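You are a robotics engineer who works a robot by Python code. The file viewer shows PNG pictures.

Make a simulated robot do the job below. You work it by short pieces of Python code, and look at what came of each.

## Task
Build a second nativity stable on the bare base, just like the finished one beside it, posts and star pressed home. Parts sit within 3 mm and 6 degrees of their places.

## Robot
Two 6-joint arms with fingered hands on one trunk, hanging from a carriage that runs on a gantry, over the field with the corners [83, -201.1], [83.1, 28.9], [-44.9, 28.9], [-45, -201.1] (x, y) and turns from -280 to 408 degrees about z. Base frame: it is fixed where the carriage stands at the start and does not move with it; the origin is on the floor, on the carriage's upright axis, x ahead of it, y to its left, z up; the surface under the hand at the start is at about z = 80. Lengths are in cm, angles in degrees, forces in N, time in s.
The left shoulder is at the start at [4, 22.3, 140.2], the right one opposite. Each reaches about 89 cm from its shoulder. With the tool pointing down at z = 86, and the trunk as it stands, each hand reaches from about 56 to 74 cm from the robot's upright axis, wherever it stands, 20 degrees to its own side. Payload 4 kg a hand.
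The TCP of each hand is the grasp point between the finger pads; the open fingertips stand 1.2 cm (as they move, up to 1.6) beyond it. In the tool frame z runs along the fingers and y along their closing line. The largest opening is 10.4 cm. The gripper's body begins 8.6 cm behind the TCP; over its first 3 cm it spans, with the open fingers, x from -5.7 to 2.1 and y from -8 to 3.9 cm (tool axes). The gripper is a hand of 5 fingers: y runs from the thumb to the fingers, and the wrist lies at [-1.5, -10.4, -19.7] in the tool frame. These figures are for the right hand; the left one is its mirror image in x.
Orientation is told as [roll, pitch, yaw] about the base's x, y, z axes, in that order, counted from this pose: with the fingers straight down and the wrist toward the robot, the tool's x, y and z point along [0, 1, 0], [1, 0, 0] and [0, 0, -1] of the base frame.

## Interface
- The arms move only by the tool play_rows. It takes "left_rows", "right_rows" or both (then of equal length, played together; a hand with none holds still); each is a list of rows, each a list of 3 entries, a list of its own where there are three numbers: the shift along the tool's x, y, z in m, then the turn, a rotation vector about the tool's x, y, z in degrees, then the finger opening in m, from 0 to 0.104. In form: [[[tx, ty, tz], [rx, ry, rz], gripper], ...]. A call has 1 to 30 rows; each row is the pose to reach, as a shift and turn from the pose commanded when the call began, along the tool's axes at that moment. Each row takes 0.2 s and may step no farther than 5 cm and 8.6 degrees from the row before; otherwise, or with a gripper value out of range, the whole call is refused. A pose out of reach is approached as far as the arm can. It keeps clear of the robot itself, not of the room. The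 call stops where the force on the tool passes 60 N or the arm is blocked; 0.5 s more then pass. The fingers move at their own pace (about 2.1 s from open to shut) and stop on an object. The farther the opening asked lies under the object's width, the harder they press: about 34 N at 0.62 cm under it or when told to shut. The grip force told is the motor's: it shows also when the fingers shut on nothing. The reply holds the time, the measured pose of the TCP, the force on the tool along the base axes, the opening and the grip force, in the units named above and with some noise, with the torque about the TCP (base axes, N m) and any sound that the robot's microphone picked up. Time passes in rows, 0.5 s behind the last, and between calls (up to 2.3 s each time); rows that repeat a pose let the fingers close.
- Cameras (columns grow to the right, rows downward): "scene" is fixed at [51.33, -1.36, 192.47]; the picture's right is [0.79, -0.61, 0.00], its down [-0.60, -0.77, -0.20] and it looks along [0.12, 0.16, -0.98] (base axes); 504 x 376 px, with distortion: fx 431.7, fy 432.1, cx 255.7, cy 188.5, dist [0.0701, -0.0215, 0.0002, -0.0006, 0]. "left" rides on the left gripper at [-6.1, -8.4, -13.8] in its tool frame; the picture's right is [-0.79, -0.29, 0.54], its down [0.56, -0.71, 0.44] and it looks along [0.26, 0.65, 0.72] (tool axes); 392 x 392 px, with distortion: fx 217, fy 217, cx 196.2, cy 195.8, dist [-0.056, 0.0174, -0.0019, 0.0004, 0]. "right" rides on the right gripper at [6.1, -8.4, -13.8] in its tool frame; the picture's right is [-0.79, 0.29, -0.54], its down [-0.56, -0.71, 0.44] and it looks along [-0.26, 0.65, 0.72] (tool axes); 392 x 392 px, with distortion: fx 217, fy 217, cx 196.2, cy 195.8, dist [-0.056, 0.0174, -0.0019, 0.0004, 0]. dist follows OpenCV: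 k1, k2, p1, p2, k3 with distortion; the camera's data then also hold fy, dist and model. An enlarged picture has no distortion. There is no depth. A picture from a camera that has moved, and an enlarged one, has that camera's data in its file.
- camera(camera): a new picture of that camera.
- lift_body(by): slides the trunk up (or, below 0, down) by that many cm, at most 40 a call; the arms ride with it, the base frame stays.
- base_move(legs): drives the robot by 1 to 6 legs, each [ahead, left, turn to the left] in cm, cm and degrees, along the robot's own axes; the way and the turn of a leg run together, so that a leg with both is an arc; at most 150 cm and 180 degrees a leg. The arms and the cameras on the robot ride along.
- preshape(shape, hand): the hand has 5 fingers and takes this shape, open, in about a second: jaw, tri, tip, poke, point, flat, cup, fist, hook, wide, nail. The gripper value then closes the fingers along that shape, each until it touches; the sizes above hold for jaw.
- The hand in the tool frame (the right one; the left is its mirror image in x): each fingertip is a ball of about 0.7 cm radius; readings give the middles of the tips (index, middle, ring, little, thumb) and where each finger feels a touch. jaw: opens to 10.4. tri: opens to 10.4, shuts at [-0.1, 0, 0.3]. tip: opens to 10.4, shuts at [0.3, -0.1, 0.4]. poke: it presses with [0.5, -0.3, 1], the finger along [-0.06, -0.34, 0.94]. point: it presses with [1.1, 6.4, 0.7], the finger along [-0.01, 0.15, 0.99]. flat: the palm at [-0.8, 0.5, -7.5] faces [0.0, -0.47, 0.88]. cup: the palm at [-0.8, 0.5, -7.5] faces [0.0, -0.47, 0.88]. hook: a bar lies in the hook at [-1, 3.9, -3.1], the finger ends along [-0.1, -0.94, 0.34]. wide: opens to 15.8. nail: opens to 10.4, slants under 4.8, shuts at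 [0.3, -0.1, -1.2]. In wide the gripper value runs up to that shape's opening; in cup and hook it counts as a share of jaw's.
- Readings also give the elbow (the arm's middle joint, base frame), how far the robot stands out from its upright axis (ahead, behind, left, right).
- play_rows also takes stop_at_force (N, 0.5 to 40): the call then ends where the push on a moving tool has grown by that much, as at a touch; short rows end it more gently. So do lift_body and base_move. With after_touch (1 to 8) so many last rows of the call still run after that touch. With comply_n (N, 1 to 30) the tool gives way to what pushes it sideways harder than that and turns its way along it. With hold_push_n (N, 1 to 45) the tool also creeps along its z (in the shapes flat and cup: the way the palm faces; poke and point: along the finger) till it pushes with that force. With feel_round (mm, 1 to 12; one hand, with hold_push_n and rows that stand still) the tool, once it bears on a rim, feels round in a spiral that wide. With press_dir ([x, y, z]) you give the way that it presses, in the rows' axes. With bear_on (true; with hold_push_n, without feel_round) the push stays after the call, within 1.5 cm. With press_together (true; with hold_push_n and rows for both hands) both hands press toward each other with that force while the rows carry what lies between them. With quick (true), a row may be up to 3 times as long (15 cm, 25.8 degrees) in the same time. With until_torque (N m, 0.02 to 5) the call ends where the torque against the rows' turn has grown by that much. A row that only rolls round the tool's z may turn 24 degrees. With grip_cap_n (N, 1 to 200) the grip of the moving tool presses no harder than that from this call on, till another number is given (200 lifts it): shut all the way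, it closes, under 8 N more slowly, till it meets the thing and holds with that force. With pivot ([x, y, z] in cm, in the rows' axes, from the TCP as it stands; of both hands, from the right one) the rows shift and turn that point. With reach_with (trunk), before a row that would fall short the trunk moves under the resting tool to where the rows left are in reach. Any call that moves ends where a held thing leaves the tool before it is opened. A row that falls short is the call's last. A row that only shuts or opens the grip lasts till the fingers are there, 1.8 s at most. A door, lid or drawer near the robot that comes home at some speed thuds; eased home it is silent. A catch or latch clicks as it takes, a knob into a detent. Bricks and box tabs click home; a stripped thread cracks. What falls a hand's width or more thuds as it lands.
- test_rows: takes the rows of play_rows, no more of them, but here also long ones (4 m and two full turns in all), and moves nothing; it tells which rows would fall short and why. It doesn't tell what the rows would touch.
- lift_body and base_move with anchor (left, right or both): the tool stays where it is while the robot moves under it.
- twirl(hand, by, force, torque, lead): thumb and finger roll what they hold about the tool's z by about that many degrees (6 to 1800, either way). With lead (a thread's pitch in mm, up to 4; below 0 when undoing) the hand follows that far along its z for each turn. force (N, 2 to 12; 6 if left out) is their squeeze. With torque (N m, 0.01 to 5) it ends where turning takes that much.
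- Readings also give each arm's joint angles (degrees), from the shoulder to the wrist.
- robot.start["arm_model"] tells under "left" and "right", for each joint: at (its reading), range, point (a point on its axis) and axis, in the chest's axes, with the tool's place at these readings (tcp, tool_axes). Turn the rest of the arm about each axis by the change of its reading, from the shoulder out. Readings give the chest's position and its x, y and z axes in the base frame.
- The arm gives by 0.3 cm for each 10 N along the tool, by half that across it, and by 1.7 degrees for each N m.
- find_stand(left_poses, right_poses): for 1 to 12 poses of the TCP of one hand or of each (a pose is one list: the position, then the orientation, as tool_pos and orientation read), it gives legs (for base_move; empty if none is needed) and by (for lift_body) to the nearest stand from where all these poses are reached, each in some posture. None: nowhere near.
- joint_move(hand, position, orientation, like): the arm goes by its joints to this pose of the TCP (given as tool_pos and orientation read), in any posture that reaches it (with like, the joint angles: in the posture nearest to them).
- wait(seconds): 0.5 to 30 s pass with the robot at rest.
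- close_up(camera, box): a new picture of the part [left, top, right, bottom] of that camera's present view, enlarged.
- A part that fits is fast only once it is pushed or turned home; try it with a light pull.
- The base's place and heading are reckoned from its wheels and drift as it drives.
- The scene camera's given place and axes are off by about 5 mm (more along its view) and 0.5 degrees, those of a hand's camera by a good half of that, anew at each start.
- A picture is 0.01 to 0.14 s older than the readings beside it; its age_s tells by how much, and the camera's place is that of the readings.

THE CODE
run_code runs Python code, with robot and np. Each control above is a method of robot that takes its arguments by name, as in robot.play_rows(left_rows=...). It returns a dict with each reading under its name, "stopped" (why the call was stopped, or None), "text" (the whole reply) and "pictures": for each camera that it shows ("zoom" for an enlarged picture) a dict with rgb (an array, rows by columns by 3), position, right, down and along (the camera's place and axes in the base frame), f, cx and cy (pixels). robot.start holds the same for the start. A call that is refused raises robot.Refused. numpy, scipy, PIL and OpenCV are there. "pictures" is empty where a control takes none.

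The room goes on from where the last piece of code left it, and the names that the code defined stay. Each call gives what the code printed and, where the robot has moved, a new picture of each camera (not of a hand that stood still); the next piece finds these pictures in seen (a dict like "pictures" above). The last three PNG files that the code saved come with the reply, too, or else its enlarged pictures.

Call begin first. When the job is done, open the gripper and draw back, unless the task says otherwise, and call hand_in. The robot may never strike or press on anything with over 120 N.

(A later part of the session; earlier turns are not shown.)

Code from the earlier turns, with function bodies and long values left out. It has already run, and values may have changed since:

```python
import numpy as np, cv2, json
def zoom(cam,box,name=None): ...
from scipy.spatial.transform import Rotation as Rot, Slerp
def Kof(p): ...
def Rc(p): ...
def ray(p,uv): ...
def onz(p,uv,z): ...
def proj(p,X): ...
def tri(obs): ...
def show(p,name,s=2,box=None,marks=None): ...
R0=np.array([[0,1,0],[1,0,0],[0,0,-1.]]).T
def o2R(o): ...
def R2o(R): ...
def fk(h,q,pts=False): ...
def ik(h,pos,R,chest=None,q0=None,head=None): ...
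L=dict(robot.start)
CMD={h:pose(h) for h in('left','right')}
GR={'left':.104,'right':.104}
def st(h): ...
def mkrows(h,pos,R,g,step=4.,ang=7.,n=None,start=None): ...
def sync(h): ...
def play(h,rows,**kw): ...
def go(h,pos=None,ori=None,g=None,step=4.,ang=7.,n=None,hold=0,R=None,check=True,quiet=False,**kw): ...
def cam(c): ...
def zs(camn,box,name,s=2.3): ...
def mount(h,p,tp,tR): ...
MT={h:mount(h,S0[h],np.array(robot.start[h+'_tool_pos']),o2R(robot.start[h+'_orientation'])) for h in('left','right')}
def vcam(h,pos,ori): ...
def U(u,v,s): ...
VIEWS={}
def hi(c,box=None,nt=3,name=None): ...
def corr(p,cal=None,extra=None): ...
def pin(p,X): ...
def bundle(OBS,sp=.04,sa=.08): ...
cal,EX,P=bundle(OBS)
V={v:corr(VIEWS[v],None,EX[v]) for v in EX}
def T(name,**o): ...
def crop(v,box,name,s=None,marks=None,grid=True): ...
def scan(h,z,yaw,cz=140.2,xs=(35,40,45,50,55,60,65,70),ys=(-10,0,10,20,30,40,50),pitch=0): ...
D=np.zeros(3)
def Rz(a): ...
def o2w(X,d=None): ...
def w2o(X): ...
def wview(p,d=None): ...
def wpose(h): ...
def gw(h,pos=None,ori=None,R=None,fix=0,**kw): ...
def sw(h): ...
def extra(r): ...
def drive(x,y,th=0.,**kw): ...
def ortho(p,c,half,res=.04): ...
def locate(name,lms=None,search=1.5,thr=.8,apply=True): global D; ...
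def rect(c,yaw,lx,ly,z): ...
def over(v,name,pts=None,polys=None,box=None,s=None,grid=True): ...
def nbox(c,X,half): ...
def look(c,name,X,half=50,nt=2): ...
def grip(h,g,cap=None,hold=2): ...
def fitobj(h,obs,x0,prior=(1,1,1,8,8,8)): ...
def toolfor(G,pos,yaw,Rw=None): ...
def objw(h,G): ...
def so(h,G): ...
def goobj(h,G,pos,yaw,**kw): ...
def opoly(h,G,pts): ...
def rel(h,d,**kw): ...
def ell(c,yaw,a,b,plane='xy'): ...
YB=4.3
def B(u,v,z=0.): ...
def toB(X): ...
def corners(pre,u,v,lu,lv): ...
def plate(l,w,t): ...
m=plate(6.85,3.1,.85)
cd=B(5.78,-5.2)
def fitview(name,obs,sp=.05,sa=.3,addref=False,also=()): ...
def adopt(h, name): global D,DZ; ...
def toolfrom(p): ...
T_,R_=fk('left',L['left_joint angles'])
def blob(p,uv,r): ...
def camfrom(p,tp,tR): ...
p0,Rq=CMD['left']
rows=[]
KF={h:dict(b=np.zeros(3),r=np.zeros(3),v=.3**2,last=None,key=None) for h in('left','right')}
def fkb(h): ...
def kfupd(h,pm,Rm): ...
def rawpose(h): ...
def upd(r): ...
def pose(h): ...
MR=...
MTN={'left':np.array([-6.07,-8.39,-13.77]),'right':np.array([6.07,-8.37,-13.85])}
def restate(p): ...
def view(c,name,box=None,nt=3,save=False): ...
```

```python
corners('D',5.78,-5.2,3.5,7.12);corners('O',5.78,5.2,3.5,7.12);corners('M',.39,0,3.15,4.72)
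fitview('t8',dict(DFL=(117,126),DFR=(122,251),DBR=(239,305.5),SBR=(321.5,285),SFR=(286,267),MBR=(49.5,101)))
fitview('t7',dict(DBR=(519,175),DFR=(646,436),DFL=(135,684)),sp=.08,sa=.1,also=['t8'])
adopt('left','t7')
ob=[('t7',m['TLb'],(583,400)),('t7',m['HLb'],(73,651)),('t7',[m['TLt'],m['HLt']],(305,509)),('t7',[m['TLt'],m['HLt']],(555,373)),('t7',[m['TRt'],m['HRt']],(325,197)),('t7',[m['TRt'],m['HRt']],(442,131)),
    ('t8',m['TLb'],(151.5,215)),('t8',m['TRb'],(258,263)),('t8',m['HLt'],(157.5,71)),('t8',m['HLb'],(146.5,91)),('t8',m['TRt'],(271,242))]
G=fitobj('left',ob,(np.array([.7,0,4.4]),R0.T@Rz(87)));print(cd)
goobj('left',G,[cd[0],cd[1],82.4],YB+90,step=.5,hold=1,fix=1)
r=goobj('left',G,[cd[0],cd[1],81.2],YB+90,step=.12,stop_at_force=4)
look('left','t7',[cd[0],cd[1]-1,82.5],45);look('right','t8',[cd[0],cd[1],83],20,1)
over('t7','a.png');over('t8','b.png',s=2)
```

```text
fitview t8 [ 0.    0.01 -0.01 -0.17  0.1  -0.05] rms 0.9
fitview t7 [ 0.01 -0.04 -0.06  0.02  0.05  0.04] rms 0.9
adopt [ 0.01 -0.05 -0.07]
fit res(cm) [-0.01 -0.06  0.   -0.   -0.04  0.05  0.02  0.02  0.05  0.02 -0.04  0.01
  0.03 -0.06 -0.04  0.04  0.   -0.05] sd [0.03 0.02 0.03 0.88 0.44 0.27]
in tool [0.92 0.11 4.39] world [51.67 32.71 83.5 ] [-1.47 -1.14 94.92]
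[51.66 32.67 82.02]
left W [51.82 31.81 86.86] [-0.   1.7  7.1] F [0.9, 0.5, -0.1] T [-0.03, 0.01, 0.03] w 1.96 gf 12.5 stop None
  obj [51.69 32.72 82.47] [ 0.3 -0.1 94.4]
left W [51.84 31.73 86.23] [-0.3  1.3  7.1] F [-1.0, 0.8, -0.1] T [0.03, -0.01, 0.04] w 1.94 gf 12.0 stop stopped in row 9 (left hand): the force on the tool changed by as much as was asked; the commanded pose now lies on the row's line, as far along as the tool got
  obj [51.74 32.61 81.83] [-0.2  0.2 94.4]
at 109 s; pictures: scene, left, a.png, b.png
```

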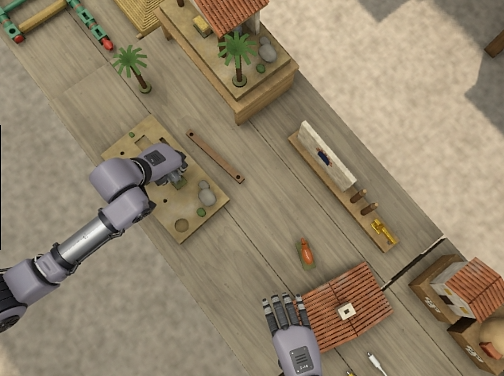

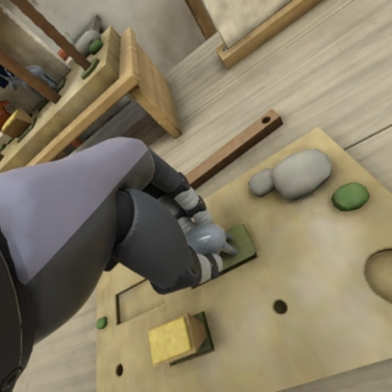

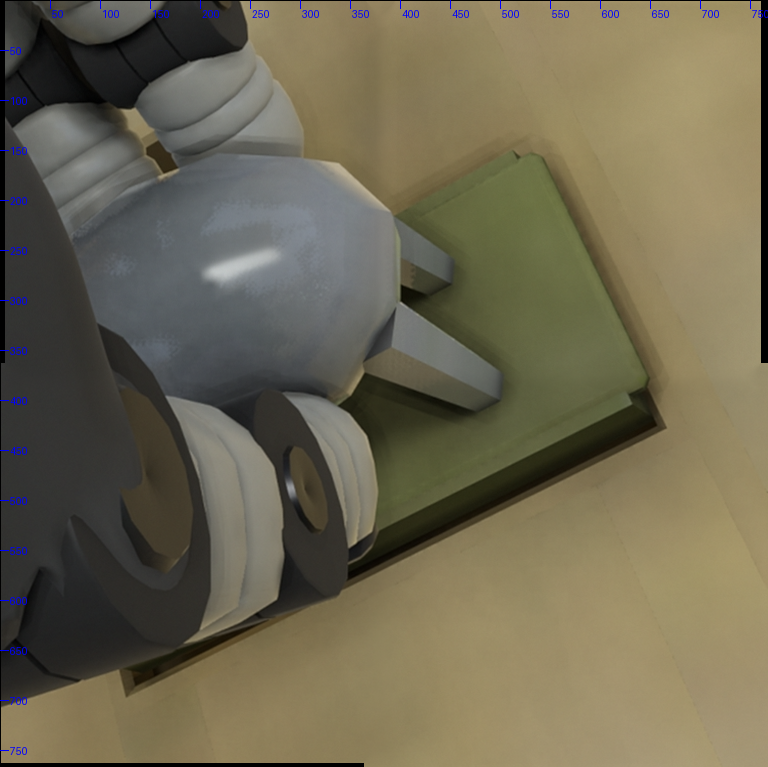

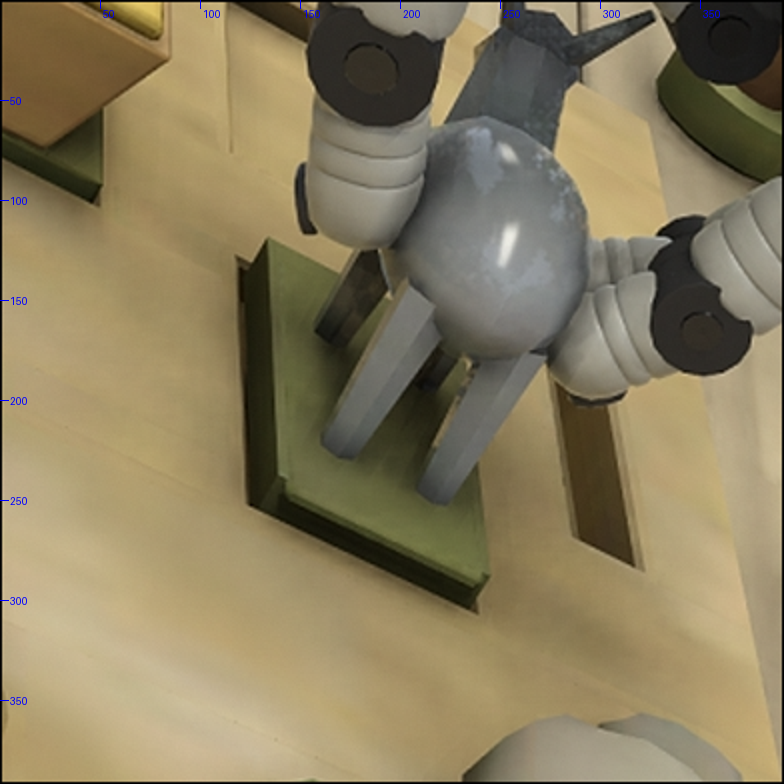

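```python
def push(h,f,n=8,**kw):
    sync(h); r=play(h,[[[0,0,0],[0,0,0],GR[h]]]*n,hold_push_n=f,**kw); sw(h); extra(r); return r
r=rel('left',[-.05,.08,0],n=1,hold=1)
push('left',4,8,comply_n=1.5);so('left',G)
look('left','t7',[cd[0],cd[1]-1,82.5],45);look('right','t8',[cd[0],cd[1],83],20,1)
over('t7','a.png');over('t8','b.png',s=2)
```

```text
left W [51.83 31.72 86.24] [-0.4  1.3  7.1] F [-1.6, 1.1, -0.5] T [0.02, 0.02, 0.02] w 1.94 gf 11.6 stop None
left W [51.86 31.67 85.88] [-0.5  1.3  7.2] F [-1.6, 0.0, 2.4] T [-0.02, 0.05, 0.02] w 1.93 gf 11.7 stop None
    left_mean force: [-0.79, 0.41, 2.33]
    left_fingertips: [[-0.7, 1.46, 0.39], [1.07, 1.64, 0.45], [2.64, -0.43, -6.55], [4.33, -0.69, -7.08], [0.03, -2.1, 0.29]]
    left_touch: [[-0.56, 1.08, 0.34], [0.88, 1.12, 0.32], -, -, [0.26, -1.56, 0.29]]
    right_mean force: [0.11, -0.09, 0.0]
    left joints allow a turn about the tool's z of: [150.0, -20.0]
  obj [51.76 32.54 81.48] [-0.2  0.3 94.5]
at 111 s; pictures: scene, left, a.png, b.png
```

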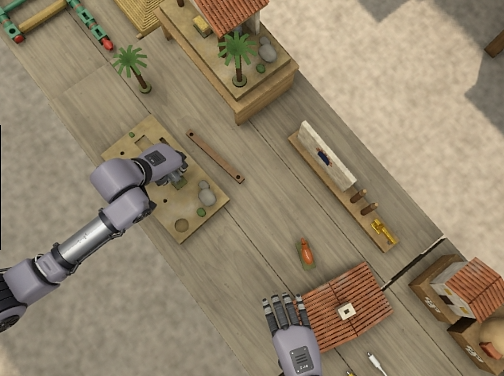

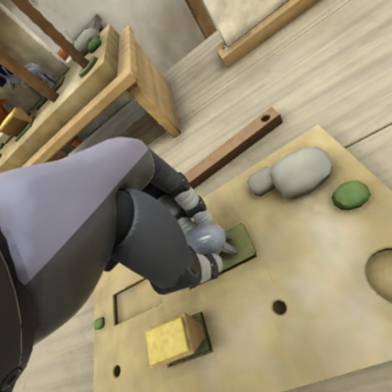

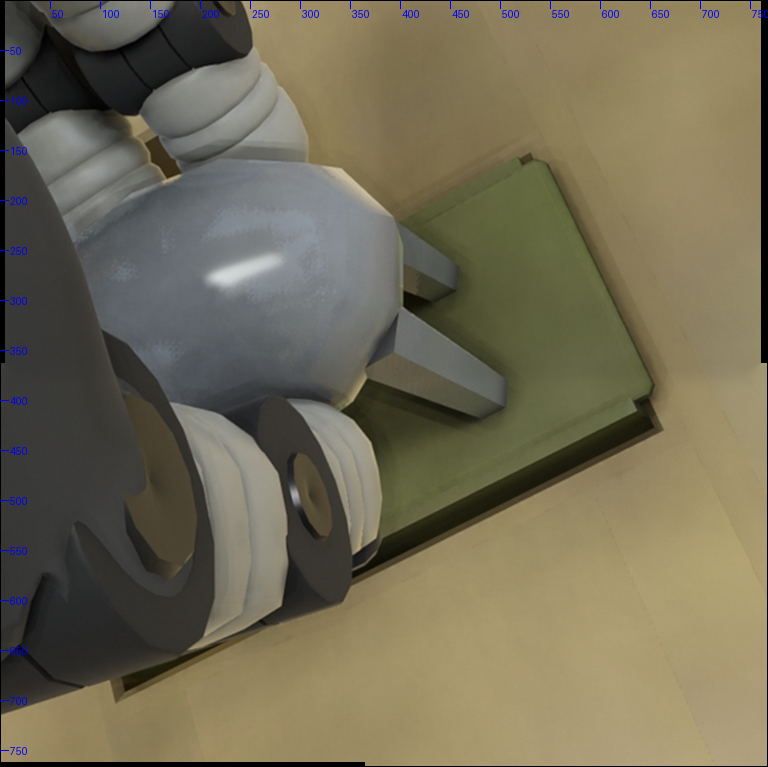

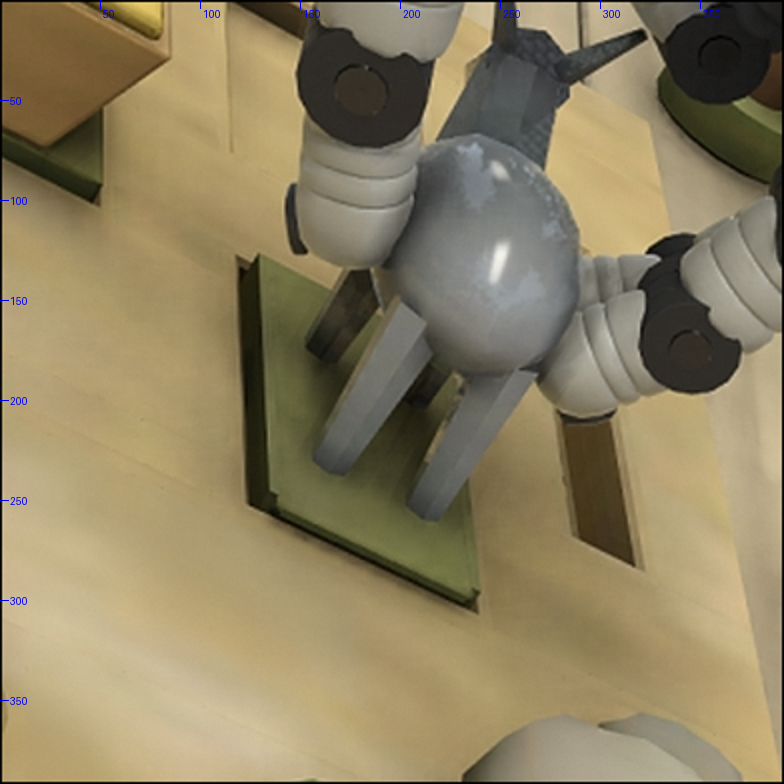

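```python
rel('left',[-.04,0,.08],n=1)
grip('left',.038,hold=1)
rel('left',[0,0,3],step=.5);rel('left',[0,0,9])
gw('left',[52,38,100],[0,0,0])
look('right','t8',[cd[0],cd[1],83],25,1);over('t8','b.png',s=2)
look('left','t7',[cd[0],cd[1],82.5],40);over('t7','a.png')
for cz in (140,146,150,155):
  for st_ in ([30,-40,0],[35,-40,0],[40,-40,20],[45,-45,30],[45,-50,40],[50,-50,45]):
    q,e,mg=ik('left',[65.6,-4.6,84],o2R([0,0,160]),[st_[0],st_[1],cz],[20,5,0,60,0,-100,120],st_[2]);print(cz,st_,q,round(e,2))
```

```text
left W [51.85 31.67 85.89] [-0.5  1.3  7.1] F [-1.1, 0.6, 2.7] T [-0.03, 0.04, 0.02] w 1.93 gf 11.9 stop None
left W [52.01 31.65 86.2 ] [-0.   0.7  7. ] F [-1.0, -1.3, 7.4] T [0.31, -0.07, -0.01] w 3.63 gf 0.2 stop None
    left_mean force: [-0.3, -0.37, 3.87]
    left_fingertips: [[-0.89, 2.57, 0.4], [0.96, 2.63, 0.38], [2.56, -0.76, -5.1], [4.15, -1.08, -6.19], [0.0, -2.71, 0.3]]
    left_touch: [-, -, [2.97, 1.36, -2.75], -, -]
    right_mean force: [-0.1, 0.09, 0.03]
    left joints allow a turn about the tool's z of: [150.0, -20.0]
left W [51.62 31.74 88.72] [-0.2  1.2  7.1] F [-0.7, -0.7, 0.2] T [-0.03, 0.0, -0.02] w 3.63 gf 0.1 stop None
left W [51.61 31.7  97.69] [-0.2  1.2  7. ] F [0.4, -1.5, 0.6] T [-0.02, 0.02, 0.0] w 3.63 gf 0.0 stop None
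left W [ 52.08  37.93 100.03] [-0.  -0.1  0.1] F [0.1, 0.3, 0.1] T [0.05, 0.0, 0.02] w 3.63 gf 0.0 stop None
140 [30, -40, 0] [  10.76    1.6     0.     73.56  -14.95 -115.    155.55] 2.27
140 [35, -40, 0] [   0.31    1.26    0.     85.97  -16.18 -115.    155.06] 2.9
140 [40, -40, 20] [   9.13  -14.42    0.     74.18  -37.03 -113.41  140.36] 0.0
140 [45, -45, 30] [   9.9   -15.01    0.     72.14  -41.76 -108.47  131.88] 0.0
140 [45, -50, 40] [  20.46  -17.03    0.     55.91  -44.56 -101.87  129.77] 0.0
140 [50, -50, 45] [  15.27  -18.76    0.     62.25  -48.96 -100.06  124.06] 0.0
146 [30, -40, 0] [  14.78    2.21    0.     59.67  -11.07 -109.08  158.41] 0.0
146 [35, -40, 0] [   5.32    2.48    0.     71.98  -10.77 -111.94  158.09] 0.0
146 [40, -40, 20] [  11.3   -12.65    0.     60.72  -33.04 -103.98  147.04] 0.0
146 [45, -45, 30] [ 12.21 -13.17   0.    58.41 -38.06 -99.47 139.27] 0.0
146 [45, -50, 40] [ 24.79 -15.09   0.    38.28 -41.25 -91.68 138.67] 0.0
146 [50, -50, 45] [ 18.6  -16.53   0.    46.72 -45.67 -91.32 132.86] 0.0
150 [30, -40, 0] [ 18.59   1.99   0.    46.13 -10.85 -99.54 160.34] 0.0
150 [35, -40, 0] [   8.04    2.21    0.     60.8   -10.56 -103.62  159.73] 0.0
150 [40, -40, 20] [ 14.5  -11.52   0.    48.72 -30.9  -96.4  151.72] 0.0
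150 [45, -45, 30] [ 15.58 -12.     0.    46.04 -36.14 -92.15 144.65] 0.0
150 [45, -50, 40] [ 33.84 -13.76   0.    14.2  -39.35 -79.85 148.43] 0.0
150 [50, -50, 45] [ 23.72 -15.08   0.    30.88 -44.01 -83.4  140.36] 0.0
155 [30, -40, 0] [ 33.43   1.73   0.     8.38 -11.57 -76.58 164.76] 0.23
155 [35, -40, 0] [ 14.39   1.92   0.    41.37 -10.63 -90.75 162.16] 0.0
155 [40, -40, 20] [ 23.52 -10.15   0.    23.81 -28.79 -82.41 159.61] 0.0
155 [45, -45, 30] [ 25.83 -10.56   0.    18.47 -34.54 -77.74 154.67] 0.0
155 [45, -50, 40] [ 35.48 -12.53   0.     3.13 -40.52 -67.13 154.02] 2.41
155 [50, -50, 45] [ 34.01 -13.36   0.     2.57 -44.24 -67.06 152.92] 1.27
at 118 s; pictures: scene, left, b.png, a.png
```

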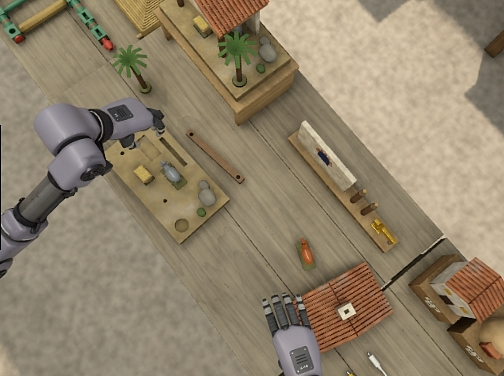

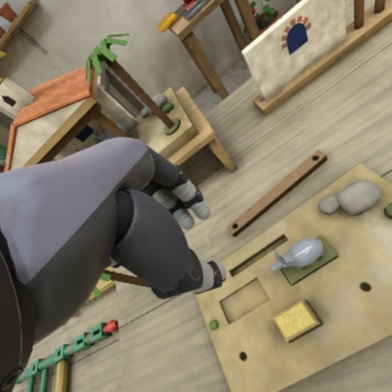

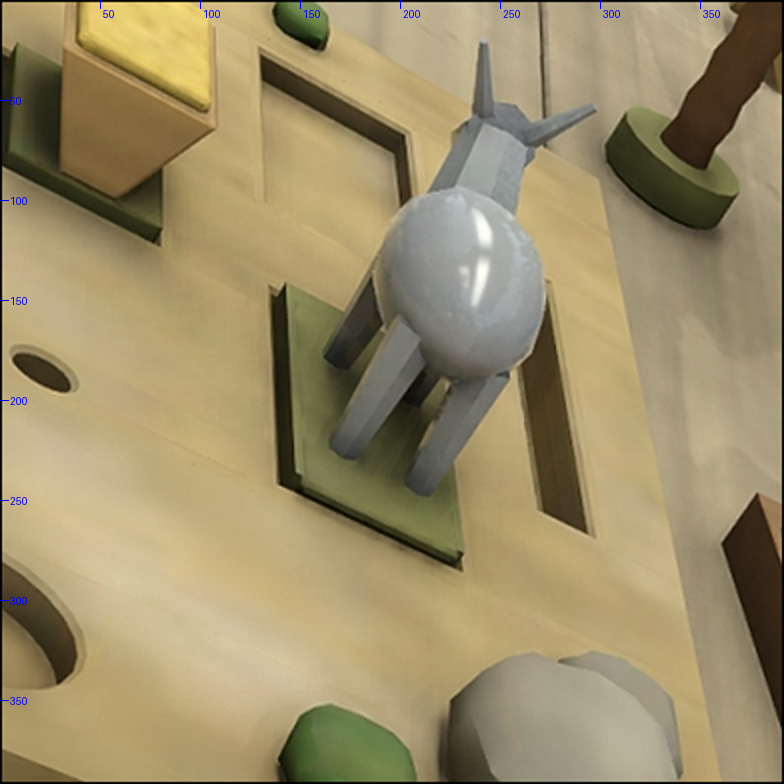

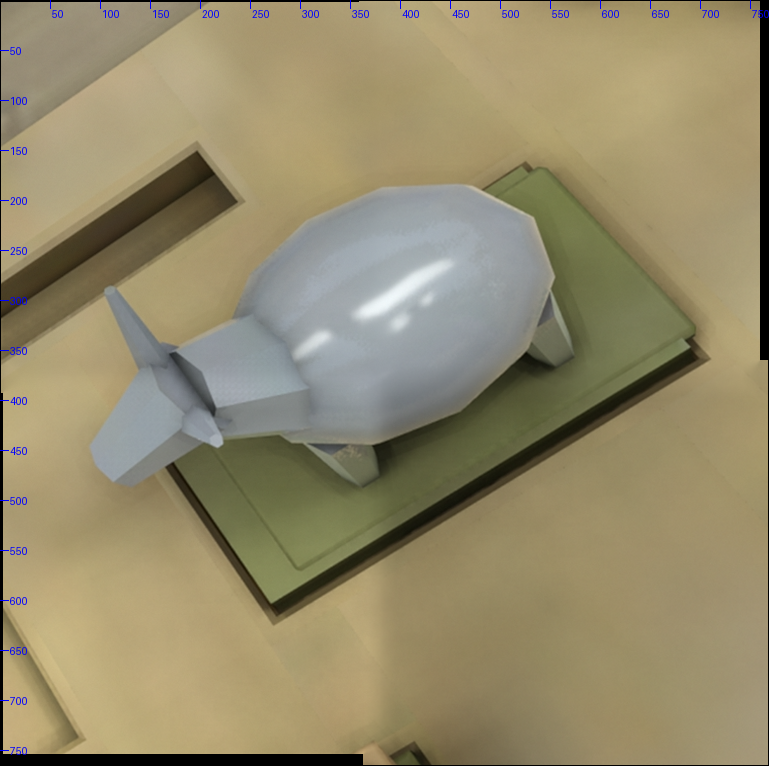

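```python
gw('right',[42,-24,108],[0,0,20])
r=upd(robot.lift_body(by=8));print(L['chest position'],r['stopped'])
gw('left',[44,46,104],[0,0,60],g=.046)
drive(20,-42)
gw('left',[56,-2,102],[0,0,120])
gw('left',[53,-4.6,100],[0,0,160])
print(L['left_joint angles'],L['left_elbow'],L['stands out'])
```

```text
right W [ 42.1  -23.84 107.88] [-0.2 -0.3 20. ] F [-0.1, 0.2, -0.5] T [0.03, 0.0, -0.01] w 10.37 gf 0.0 stop None
[1.95, 7.19, 148.17] None
left W [ 44.1   46.09 104.06] [ 0.2  0.2 59.8] F [0.4, 0.4, -0.5] T [-0.01, 0.03, -0.01] w 4.31 gf 0.1 stop None
drive [20.97, -40.84, 0.4] [20.6, -40.82, 148.23] [0.9999, 0.0109, 0.0] None
NOT MOVED: left hand would fall short: row 9 (row 9: joint 5 at its end (1 is at the shoulder); short by 0.4 cm and 4.0 degrees; the last pose is in reach with the trunk moved by 5.0 cm; with reach_with the robot looks for a place from which the rows are in reach)
left fingertips at the last pose, as now bent (base frame): [[55.2, 1.1, 101.6], [53.7, 0.2, 101.6], [54.1, -3.9, 107.5], [52.9, -4.8, 108.2], [57.5, -4.6, 101.7]]
NOT MOVED: left hand would fall short: row 10, 11, 12, 13, 14, 15 (row 10: joint 5 at its end (1 is at the shoulder); short by 0.9 cm and 9.0 degrees; no clear posture reaches the last pose from here; it does with the tool turned by [-10.0, -28.0, 0.0] degrees about the base axes; with reach_with the robot looks for a place from which the rows are in reach)
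left fingertips at the last pose, as now bent (base frame): [[50.5, -2.7, 99.6], [49.8, -4.4, 99.6], [52.8, -7.2, 105.5], [52.5, -8.8, 106.2], [55.9, -5.6, 99.7]]
[-0.8, 6.5, 0.0, 108.9, -25.0, -88.8, 56.6] [27.21, -14.55, 113.83] [48.0, 9.4, 45.5, 52.3]
at 127 s; pictures: scene, right, left
```

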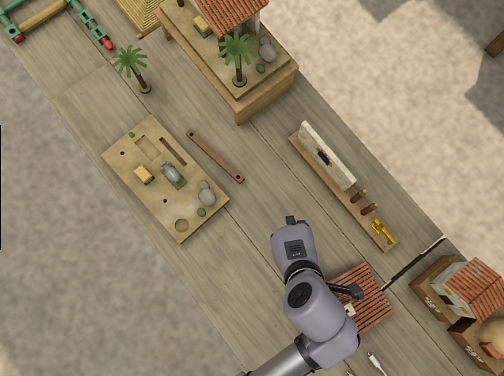

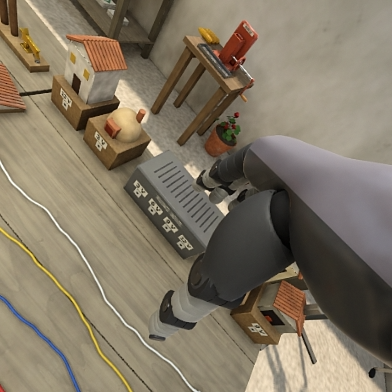

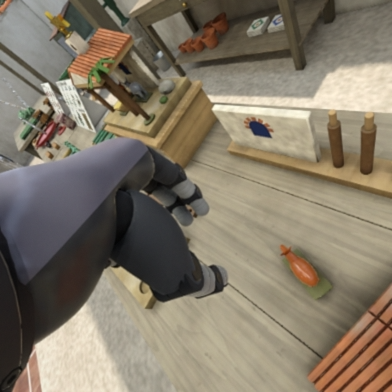

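```python
for cz in(150,153):
  for sx in (30,33):
    for z in(84,90,93):
        print(cz,sx,z,[ (y,round(ik('left',[65.6,-4.6,z],o2R([0,0,y]),[sx,-44,cz],[20,5,0,60,0,-100,y*.8],0)[0][5]),round(ik('left',[65.6,-4.6,z],o2R([0,0,y]),[sx,-44,cz],[20,5,0,60,0,-100,y*.8],0)[0][1])) for y in(60,100,130,160)])
```

```text
150 30 84 [(60, -52, 5), (100, -76, 2), (130, -90, 3), (160, -97, 6)]
150 30 90 [(60, -62, 6), (100, -86, 2), (130, -102, 3), (160, -112, 7)]
150 30 93 [(60, -67, 6), (100, -91, 2), (130, -107, 3), (160, -115, 7)]
150 33 84 [(60, -51, 5), (100, -76, 2), (130, -92, 3), (160, -101, 6)]
150 33 90 [(60, -61, 6), (100, -86, 2), (130, -103, 3), (160, -114, 7)]
150 33 93 [(60, -66, 7), (100, -91, 2), (130, -108, 4), (160, -115, 7)]
153 30 84 [(60, -46, 5), (100, -71, 2), (130, -83, 3), (160, -86, 5)]
153 30 90 [(60, -57, 5), (100, -81, 2), (130, -96, 3), (160, -105, 6)]
153 30 93 [(60, -62, 6), (100, -86, 2), (130, -102, 3), (160, -112, 7)]
153 33 84 [(60, -46, 5), (100, -71, 2), (130, -85, 3), (160, -92, 6)]
153 33 90 [(60, -56, 6), (100, -81, 2), (130, -97, 3), (160, -108, 7)]
153 33 93 [(60, -61, 6), (100, -86, 2), (130, -103, 3), (160, -114, 7)]
at 127 s; pictures: none, as the robot has not moved
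```

```python
view('left','t2',[90,60,392,392],3);
r=upd(robot.lift_body(by=5))
gw('left',[56,-2,100],[0,0,60])
drive(30,-44)
gw('left',[65.6,-4.6,92],[0,0,70])
gw('left',[65.6,-4.6,91],[0,0,160],hold=1)
print(L['left_joint angles'],L['left_elbow'],L['chest position'])
look('left','t3',[65.6,-4.6,82],55)
pl=[rect([65.75,-4.2],70,6.85,3.1,80.8),ell(P['obody'],70,2.2,1.15),ell(P['obody'],70,2.2,1.15,'xz')]
over('t3','a.png',polys=pl)
```

```text
left W [55.94 -1.99 99.88] [ 0.3  0.1 60.3] F [0.2, -0.3, 0.5] T [-0.05, -0.01, -0.01] w 4.31 gf 0.1 stop None
drive [29.91, -43.9, 0.5] [30.03, -43.96, 153.09] [0.9999, 0.0109, 0.0001] None
left W [65.62 -4.48 92.13] [ 0.1 -0.1 69.9] F [0.2, 0.4, -0.3] T [0.02, -0.01, -0.02] w 4.32 gf 0.1 stop None
left W [65.6  -4.77 90.93] [  0.1   0.2 160.2] F [-0.8, -0.2, -0.5] T [0.01, -0.01, 0.0] w 4.32 gf 0.0 stop None
[16.2, 5.7, 0.0, 56.7, -9.0, -106.8, 155.9] [46.29, -18.26, 120.81] [30.06, -43.97, 153.09]
at 135 s; pictures: scene, right, left, a.png
```

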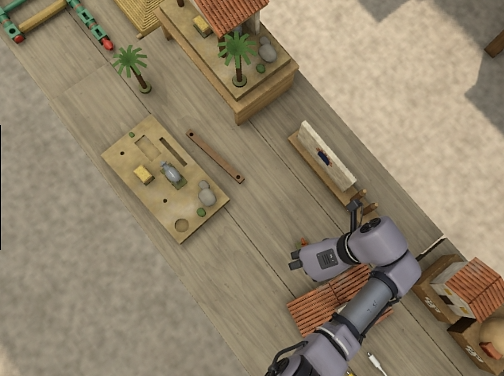

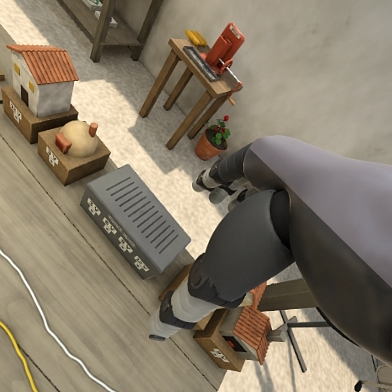

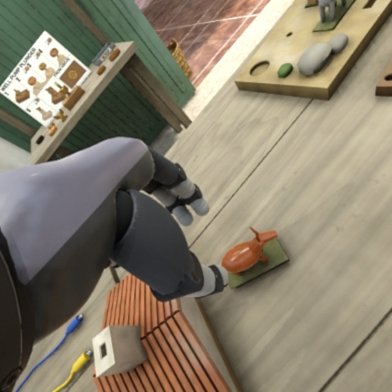

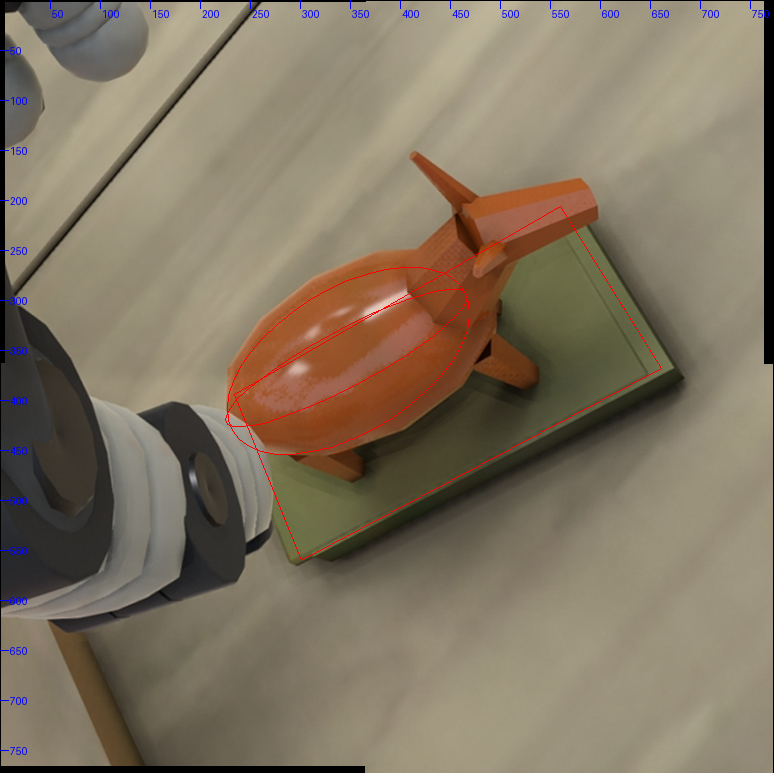

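```python
gw('left',[65.68,-4.4,86],[0,0,160],step=2,fix=1)
r=gw('left',[65.68,-4.4,83.9],[0,0,160],step=.5,stop_at_force=4,fix=1)
grip('left',0.0,12)
r=rel('left',[0,0,3],step=.8,hold=2);extra(r)
look('left','t3',[65.6,-4.4,85],60)
over('t3','a.png')
```

```text
left W [65.74 -4.41 86.05] [ -0.   -0.2 160. ] F [-0.2, 0.5, -0.1] T [-0.02, 0.0, 0.03] w 4.32 gf 0.2 stop None
left W [65.74 -4.41 83.83] [  0.1   0.2 160. ] F [0.1, -0.3, 1.0] T [-0.03, -0.02, -0.01] w 4.32 gf 0.0 stop None
left W [65.65 -4.42 83.8 ] [  0.1   0.1 160. ] F [0.9, -0.1, -0.2] T [0.03, -0.01, 0.0] w 1.44 gf 11.8 stop None
    left_mean force: [0.03, -0.06, -0.04]
    left_fingertips: [[-0.62, 1.23, 0.4], [1.02, 1.14, 0.17], [2.72, -0.52, -6.33], [4.21, -0.95, -7.0], [0.0, -1.55, 0.24]]
    left_touch: [[-0.52, 0.78, 0.16], [0.86, 0.76, 0.1], -, -, [0.03, -1.13, -0.02]]
    right_mean force: [-0.16, -0.04, -0.06]
    left joints allow a turn about the tool's z of: [260.0, 0.0]
left W [65.7  -4.44 86.84] [  0.1   0.2 160. ] F [-1.3, 0.7, -0.4] T [0.02, 0.01, -0.03] w 1.33 gf 12.2 stop None
    left_mean force: [0.44, -0.16, -0.73]
    left_fingertips: [[-0.61, 1.13, 0.42], [1.01, 1.1, 0.35], [2.71, -0.47, -6.62], [4.3, -0.62, -7.13], [0.0, -1.55, 0.24]]
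    left_touch: [[-0.53, 0.67, 0.17], [0.99, 0.66, 0.1], -, -, [0.0, -1.1, 0.14]]
    right_mean force: [0.03, 0.1, 0.44]
    left joints allow a turn about the tool's z of: [310.0, -20.0]
at 142 s; pictures: scene, left, a.png
```

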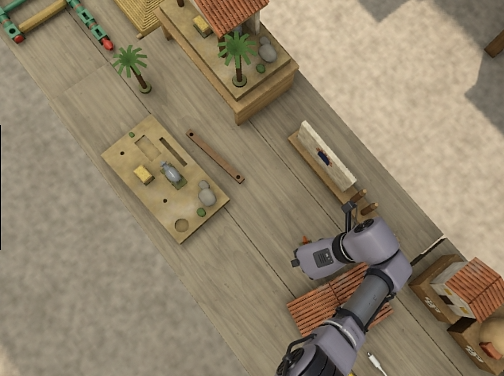

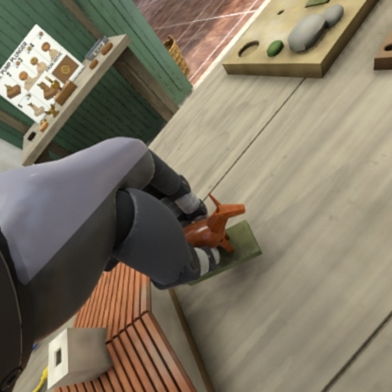

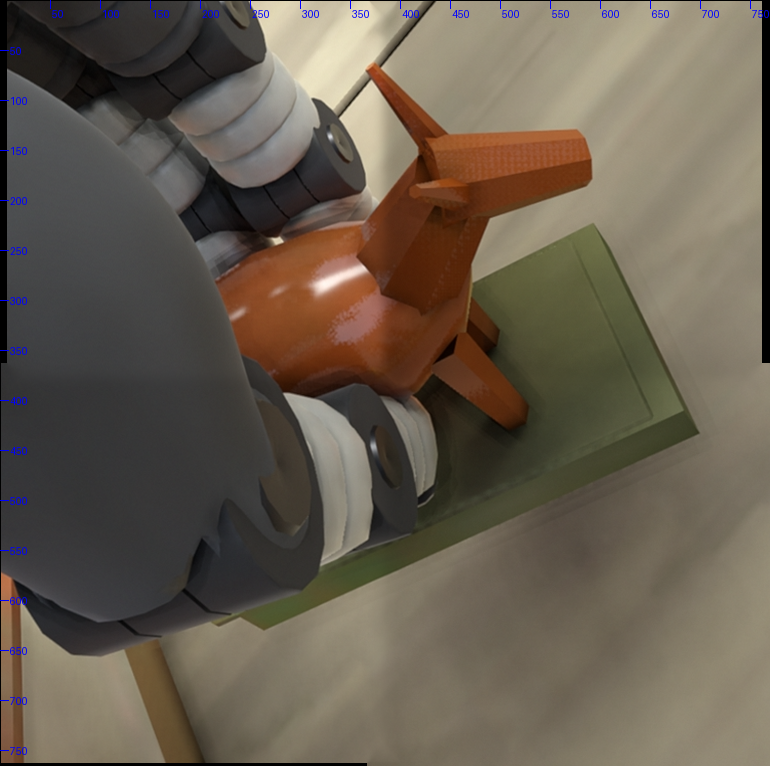

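```python
gw('left',[65.6,-4.4,91],[0,0,160],step=1.5)
gw('left',[65.6,-4.4,93],[0,0,80],ang=5)
gw('left',[68,-4.4,98],[0,0,4.3],ang=5);print(L['left_fingertips'],L['left_touch'])
drive(12,10)
drive(3,10)
r=upd(robot.lift_body(by=-6))
co=B(5.78,5.2)
gw('left',[co[0],co[1],93],[0,0,4.3],step=2);print(L['chest position'])
gw('right',[50,-9,98],[0,-20,70],hold=1)
gw('left',[co[0],co[1]+.3,88.0],[0,0,4.3],step=1,hold=1);print(L['left_fingertips'],L['left_touch'])
view('left','t5',[150,170,392,392],3); locate('t5')
look('left','t7',[co[0],co[1]-1,83],45);look('right','t8',[co[0],co[1],84.5],32,2)
over('t7','a.png',polys=[[P[k] for k in('OBL','OBR','OFR','OFL')]]);over('t8','b.png',pts=[P[k] for k in('OBL','OBR','OFR','OFL','hL','hR')])
```

```text
left W [65.56 -4.43 90.9 ] [  0.1   0.2 160. ] F [-1.2, -0.8, -1.2] T [0.01, -0.02, 0.03] w 1.32 gf 11.9 stop None
left W [65.53 -4.47 93.08] [ 0.3 -0.3 80.3] F [0.1, -0.4, 0.3] T [-0.03, -0.01, -0.02] w 1.29 gf 11.3 stop None
left W [68.05 -4.31 98.01] [-0.6 -0.2  4.1] F [-0.4, 0.1, -0.4] T [0.0, 0.0, -0.03] w 1.29 gf 11.7 stop None
[[-0.61, 1.13, 0.42], [1.06, 1.22, 0.46], [2.71, -0.47, -6.62], [4.3, -0.62, -7.13], [0.02, -1.36, 0.26]] [[-0.46, 0.73, 0.19], [1.02, 0.76, 0.19], None, None, [0.1, -0.95, 0.18]]
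drive [12.31, 10.57, 0.3] [11.99, 10.58, 153.11] [1.0, 0.0048, 0.0] None
drive [2.92, 10.01, 0.5] [3.11, 10.02, 153.06] [1.0, 0.0048, -0.0003] None
left W [50.85 42.88 93.04] [-0.1  0.2  4.2] F [0.0, 1.1, 0.1] T [0.04, 0.04, -0.01] w 1.33 gf 12.1 stop None
[3.11, 10.04, 147.05]
right W [50.18 -8.84 98.17] [ -0.2 -20.1  70.2] F [0.7, 0.8, -0.5] T [0.0, -0.03, 0.0] w 10.37 gf 0.1 stop None
left W [50.89 43.41 87.96] [ 0.2 -0.1  4.2] F [0.1, 0.3, 0.1] T [-0.01, 0.01, 0.02] w 1.33 gf 11.8 stop None
[[-0.61, 1.13, 0.42], [1.04, 1.18, 0.27], [2.71, -0.47, -6.62], [4.3, -0.62, -7.13], [-0.03, -1.39, 0.18]] [[-0.54, 0.68, 0.19], [1.05, 0.75, 0.22], None, None, [-0.01, -1.09, 0.14]]
locate t5 D [-0.02  0.04  0.07] hL:0.03 oFL:0.02 oBR:0.06 oFR:0.02 dFL:0.07
at 162 s; pictures: scene, right, left, a.png, b.png
```

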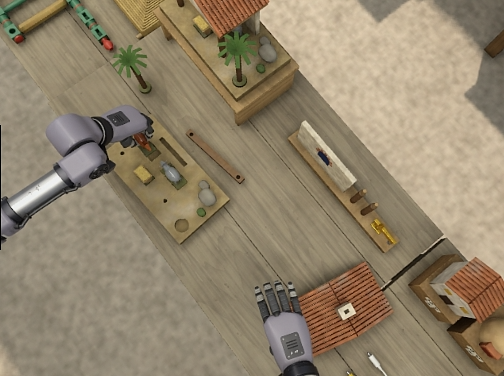

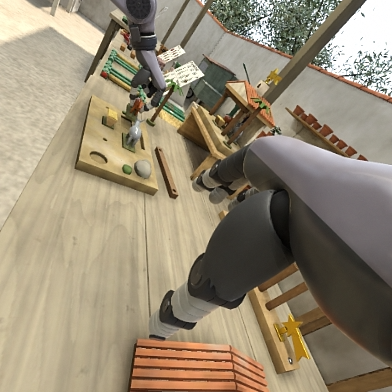

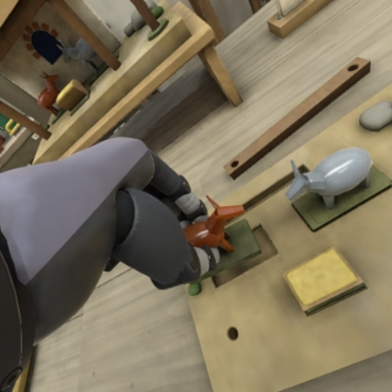

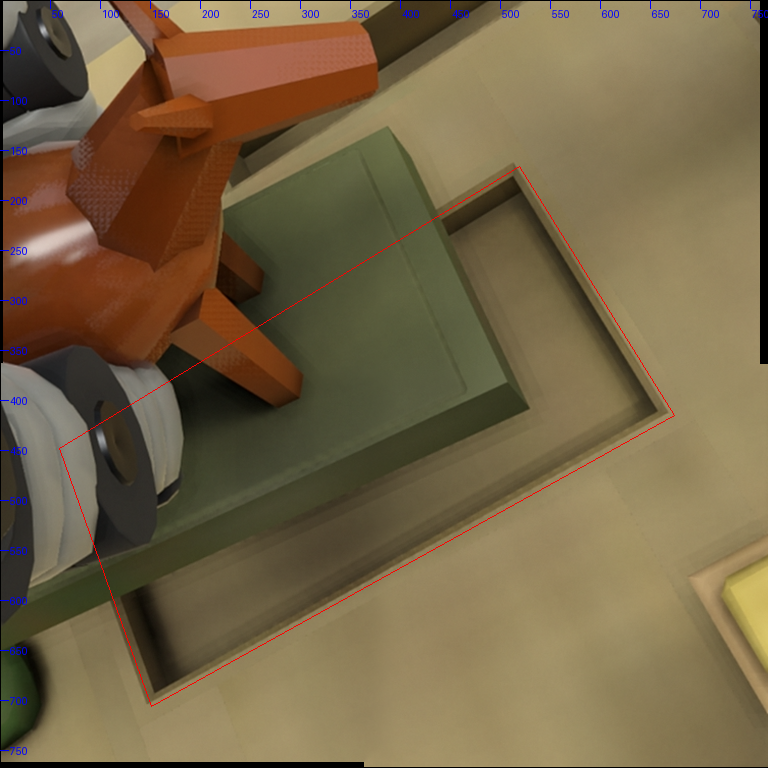

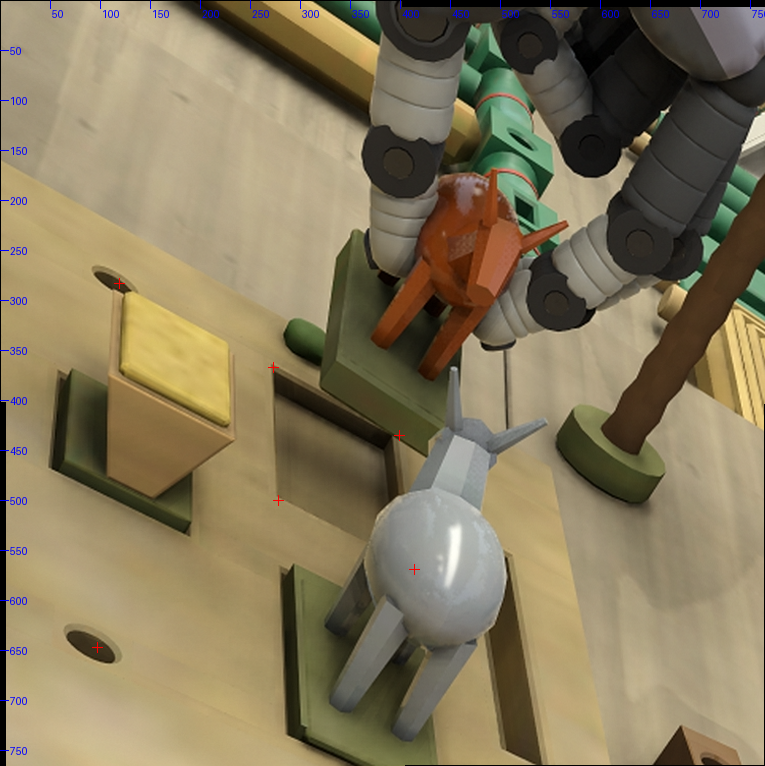

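```python
fitview('t8',dict(OFL=(272,366),OFR=(276,497),OBL=(398,434),hR=(92,644),DFL=(279,567),MFR=(49,467),MBR=(190,535)))
fitview('t7',dict(OBR=(514,163),OFR=(673,414),OFL=(149,704)),sp=.08,sa=.1,also=['t8'])
adopt('left','t7')
m=plate(6.85,3.1,.8)
ob=[('t7',m['HRb'],(530,408)),('t7',m['HRt'],(508,381)),('t7',m['HLt'],(388,126)),('t7',[m['HRb'],m['TRb']],(20,641)),('t7',[m['HRt'],m['TRt']],(170,534)),('t7',[m['HLt'],m['TLt']],(224,210)),
 ('t8',m['HRb'],(320,386)),('t8',m['HRt'],(333,362)),('t8',m['HLb'],(428,456)),('t8',m['TRb'],(338,258))]
G=fitobj('left',ob,(np.array([-.3,0,4.0]),R0.T@Rz(-90)));print(co)
goobj('left',G,[co[0],co[1],83.2],YB-90,step=.5,ang=2,hold=1,fix=1)
goobj('left',G,[co[0],co[1],82.5],YB-90,step=.3,stop_at_force=3,hold=1)
look('left','t7',[co[0],co[1],82.5],50);look('right','t8',[co[0],co[1],83],20,1)
pl=[opoly('left',G,rect([0,0],0,6.85,3.1,0)),[P[k] for k in('OBL','OBR','OFR','OFL')]]
over('t7','a.png',polys=pl);over('t8','b.png',s=2)
```

```text
fitview t8 [ 0.01 -0.    0.    0.06  0.14 -0.33] rms 1.3
fitview t7 [-0.01 -0.   -0.05 -0.02  0.02  0.01] rms 1.4
adopt [-0.01 -0.01 -0.05]
fit res(cm) [ 0.01  0.01  0.02  0.04 -0.    0.03  0.    0.07  0.02  0.02  0.01  0.1
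 -0.05  0.32  0.04  0.03  0.  ] sd [0.02 0.01 0.03 1.15 0.33 0.24]
in tool [ 0.16 -0.39  3.02] world [50.68 43.68 84.96] [ -0.71   4.38 -89.38]
[50.88 43.04 82.02]
left W [51.18 43.17 86.19] [-4.3 -0.4  7.4] F [0.1, 0.3, -1.0] T [0.0, 0.01, 0.0] w 1.33 gf 12.2 stop None
  obj [50.83 43.05 83.16] [ -0.1  -0.1 -85.9]
left W [51.33 43.23 85.58] [-3.9 -0.8  7.4] F [-0.2, -1.5, -0.9] T [0.03, -0.01, 0.0] w 1.33 gf 12.4 stop None
  obj [50.99 43.13 82.55] [  0.2   0.3 -85.9]
at 165 s; pictures: scene, left, a.png, b.png
```

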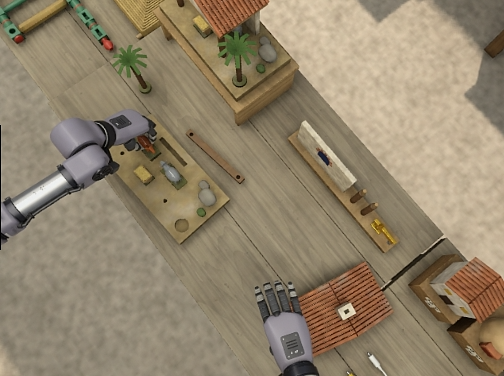

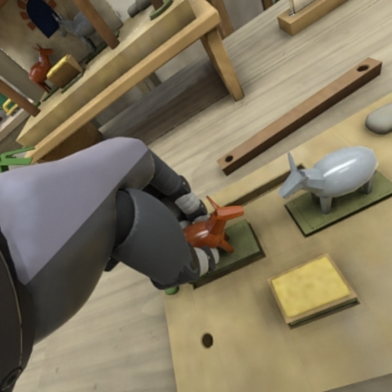

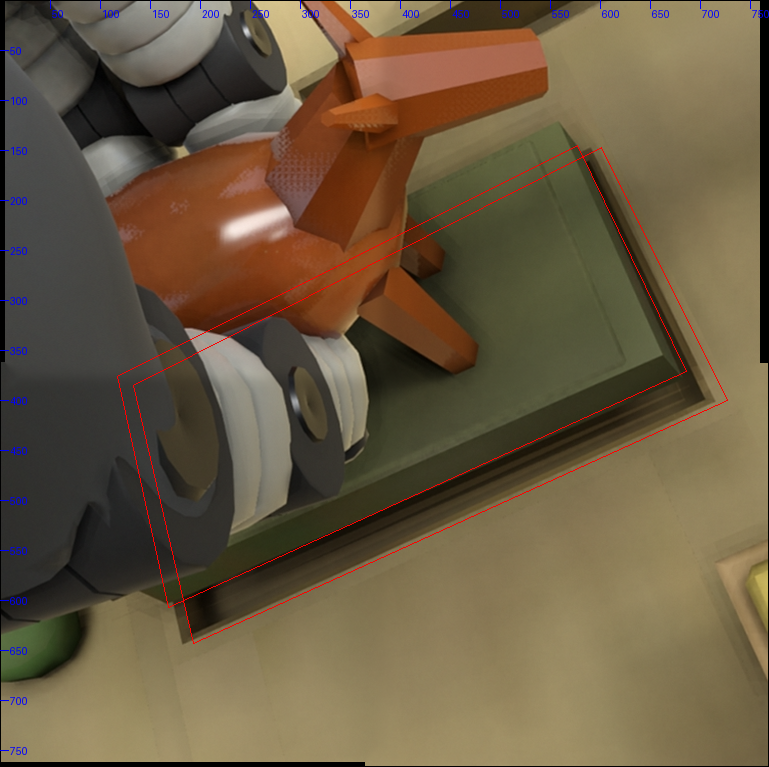

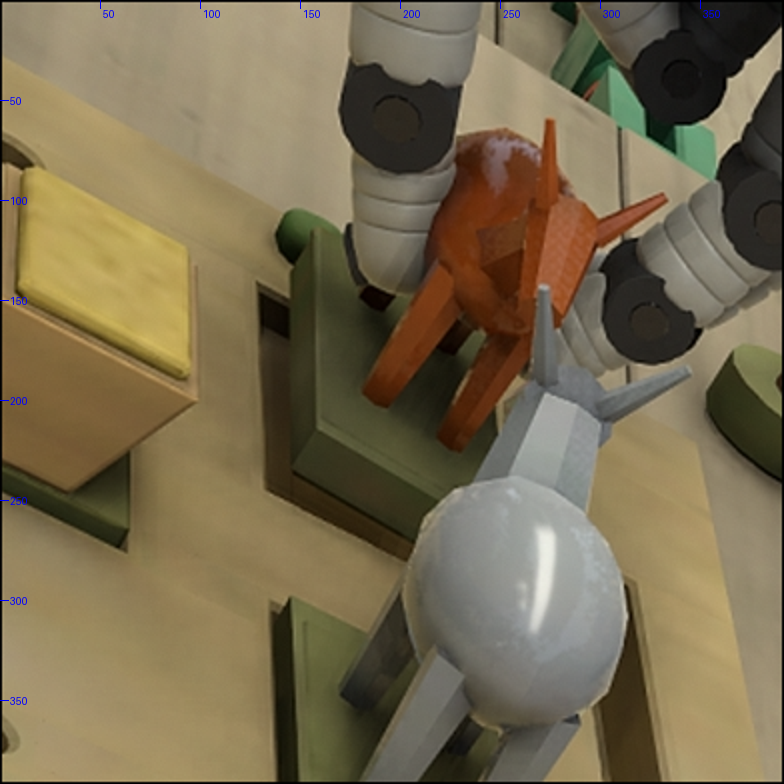

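```python
fitview('t7',dict(OBR=(592,149),OFR=(716,402),OFL=(183,645)),sp=.1,sa=.1,also=['t8']);adopt('left','t7')
fitview('t8',dict(OFL=(128,140),OFR=(133,245),DFL=(135,300),MBR=(64,276)))
ob=[('t7',m['HRb'],(683,376)),('t7',m['HRt'],(662,354)),('t7',m['HLt'],(559,122)),('t7',m['TRb'],(165,604)),('t7',[m['HRt'],m['TRt']],(235,543)),('t7',[m['HLt'],m['TLt']],(410,195)),
 ('t8',m['HRb'],(145.5,235)),('t8',m['HRt'],(157.5,214)),('t8',[m['HRb'],m['HLb']],(205,270)),('t8',[m['HRt'],m['HLt']],(218,248)),('t8',m['TRb'],(145,135))]
G=fitobj('left',ob,G)
goobj('left',G,[co[0],co[1],82.35],YB-90,step=.3,ang=2,hold=1,fix=1)
r=goobj('left',G,[co[0],co[1],81.3],YB-90,step=.12,stop_at_force=3)
push('left',3,8,comply_n=1.5);so('left',G)
look('left','t7',[co[0],co[1],82.5],50);look('right','t8',[co[0],co[1],83],20,1)
over('t7','a.png');over('t8','b.png',s=2)
```

```text
fitview t7 [-0.01 -0.11 -0.05  0.    0.03 -0.01] rms 0.2
adopt [-0.01 -0.11 -0.05]
fitview t8 [ 0.   -0.   -0.   -0.07  0.05 -0.05] rms 0.8
fit res(cm) [ 0.01  0.02  0.02  0.    0.01  0.04 -0.01  0.01  0.01  0.04  0.03  0.01
  0.06  0.02  0.06  0.01  0.02  0.01] sd [0.02 0.01 0.03 0.89 0.29 0.21]
in tool [ 0.2  -0.37  3.1 ] world [50.99 43.05 82.47] [ -1.67   0.52 -86.7 ]
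left W [51.07 43.04 85.38] [-4.4 -2.5  8.4] F [-0.2, -0.2, 1.0] T [-0.02, 0.01, -0.02] w 1.33 gf 12.4 stop None
  obj [50.84 42.96 82.27] [  0.    0.2 -85.7]
left W [51.14 43.11 84.73] [-4.4 -2.5  8.4] F [-1.0, 0.1, 1.1] T [0.03, 0.0, -0.02] w 1.35 gf 11.6 stop stopped in row 9 (left hand): the force on the tool changed by as much as was asked; the commanded pose now lies on the row's line, as far along as the tool got
  obj [50.91 43.03 81.62] [  0.1   0.2 -85.7]
left W [51.13 43.12 84.69] [-4.4 -2.5  8.5] F [-0.6, -0.8, 2.6] T [0.03, -0.03, 0.0] w 1.35 gf 11.8 stop None
    left_mean force: [-0.99, -0.63, 2.25]
    left_fingertips: [[-0.58, 0.94, 0.37], [0.94, 1.04, 0.38], [2.71, -0.47, -6.62], [4.3, -0.62, -7.13], [0.07, -1.42, 0.21]]
    left_touch: [[-0.48, 0.61, 0.21], [0.97, 0.64, 0.27], -, -, [0.17, -1.21, -0.03]]
    right_mean force: [-0.07, 0.0, 0.0]
    left joints allow a turn about the tool's z of: [100.0, -130.0]
  obj [50.9  43.04 81.58] [  0.1   0.2 -85.6]
at 170 s; pictures: scene, left, a.png, b.png
```

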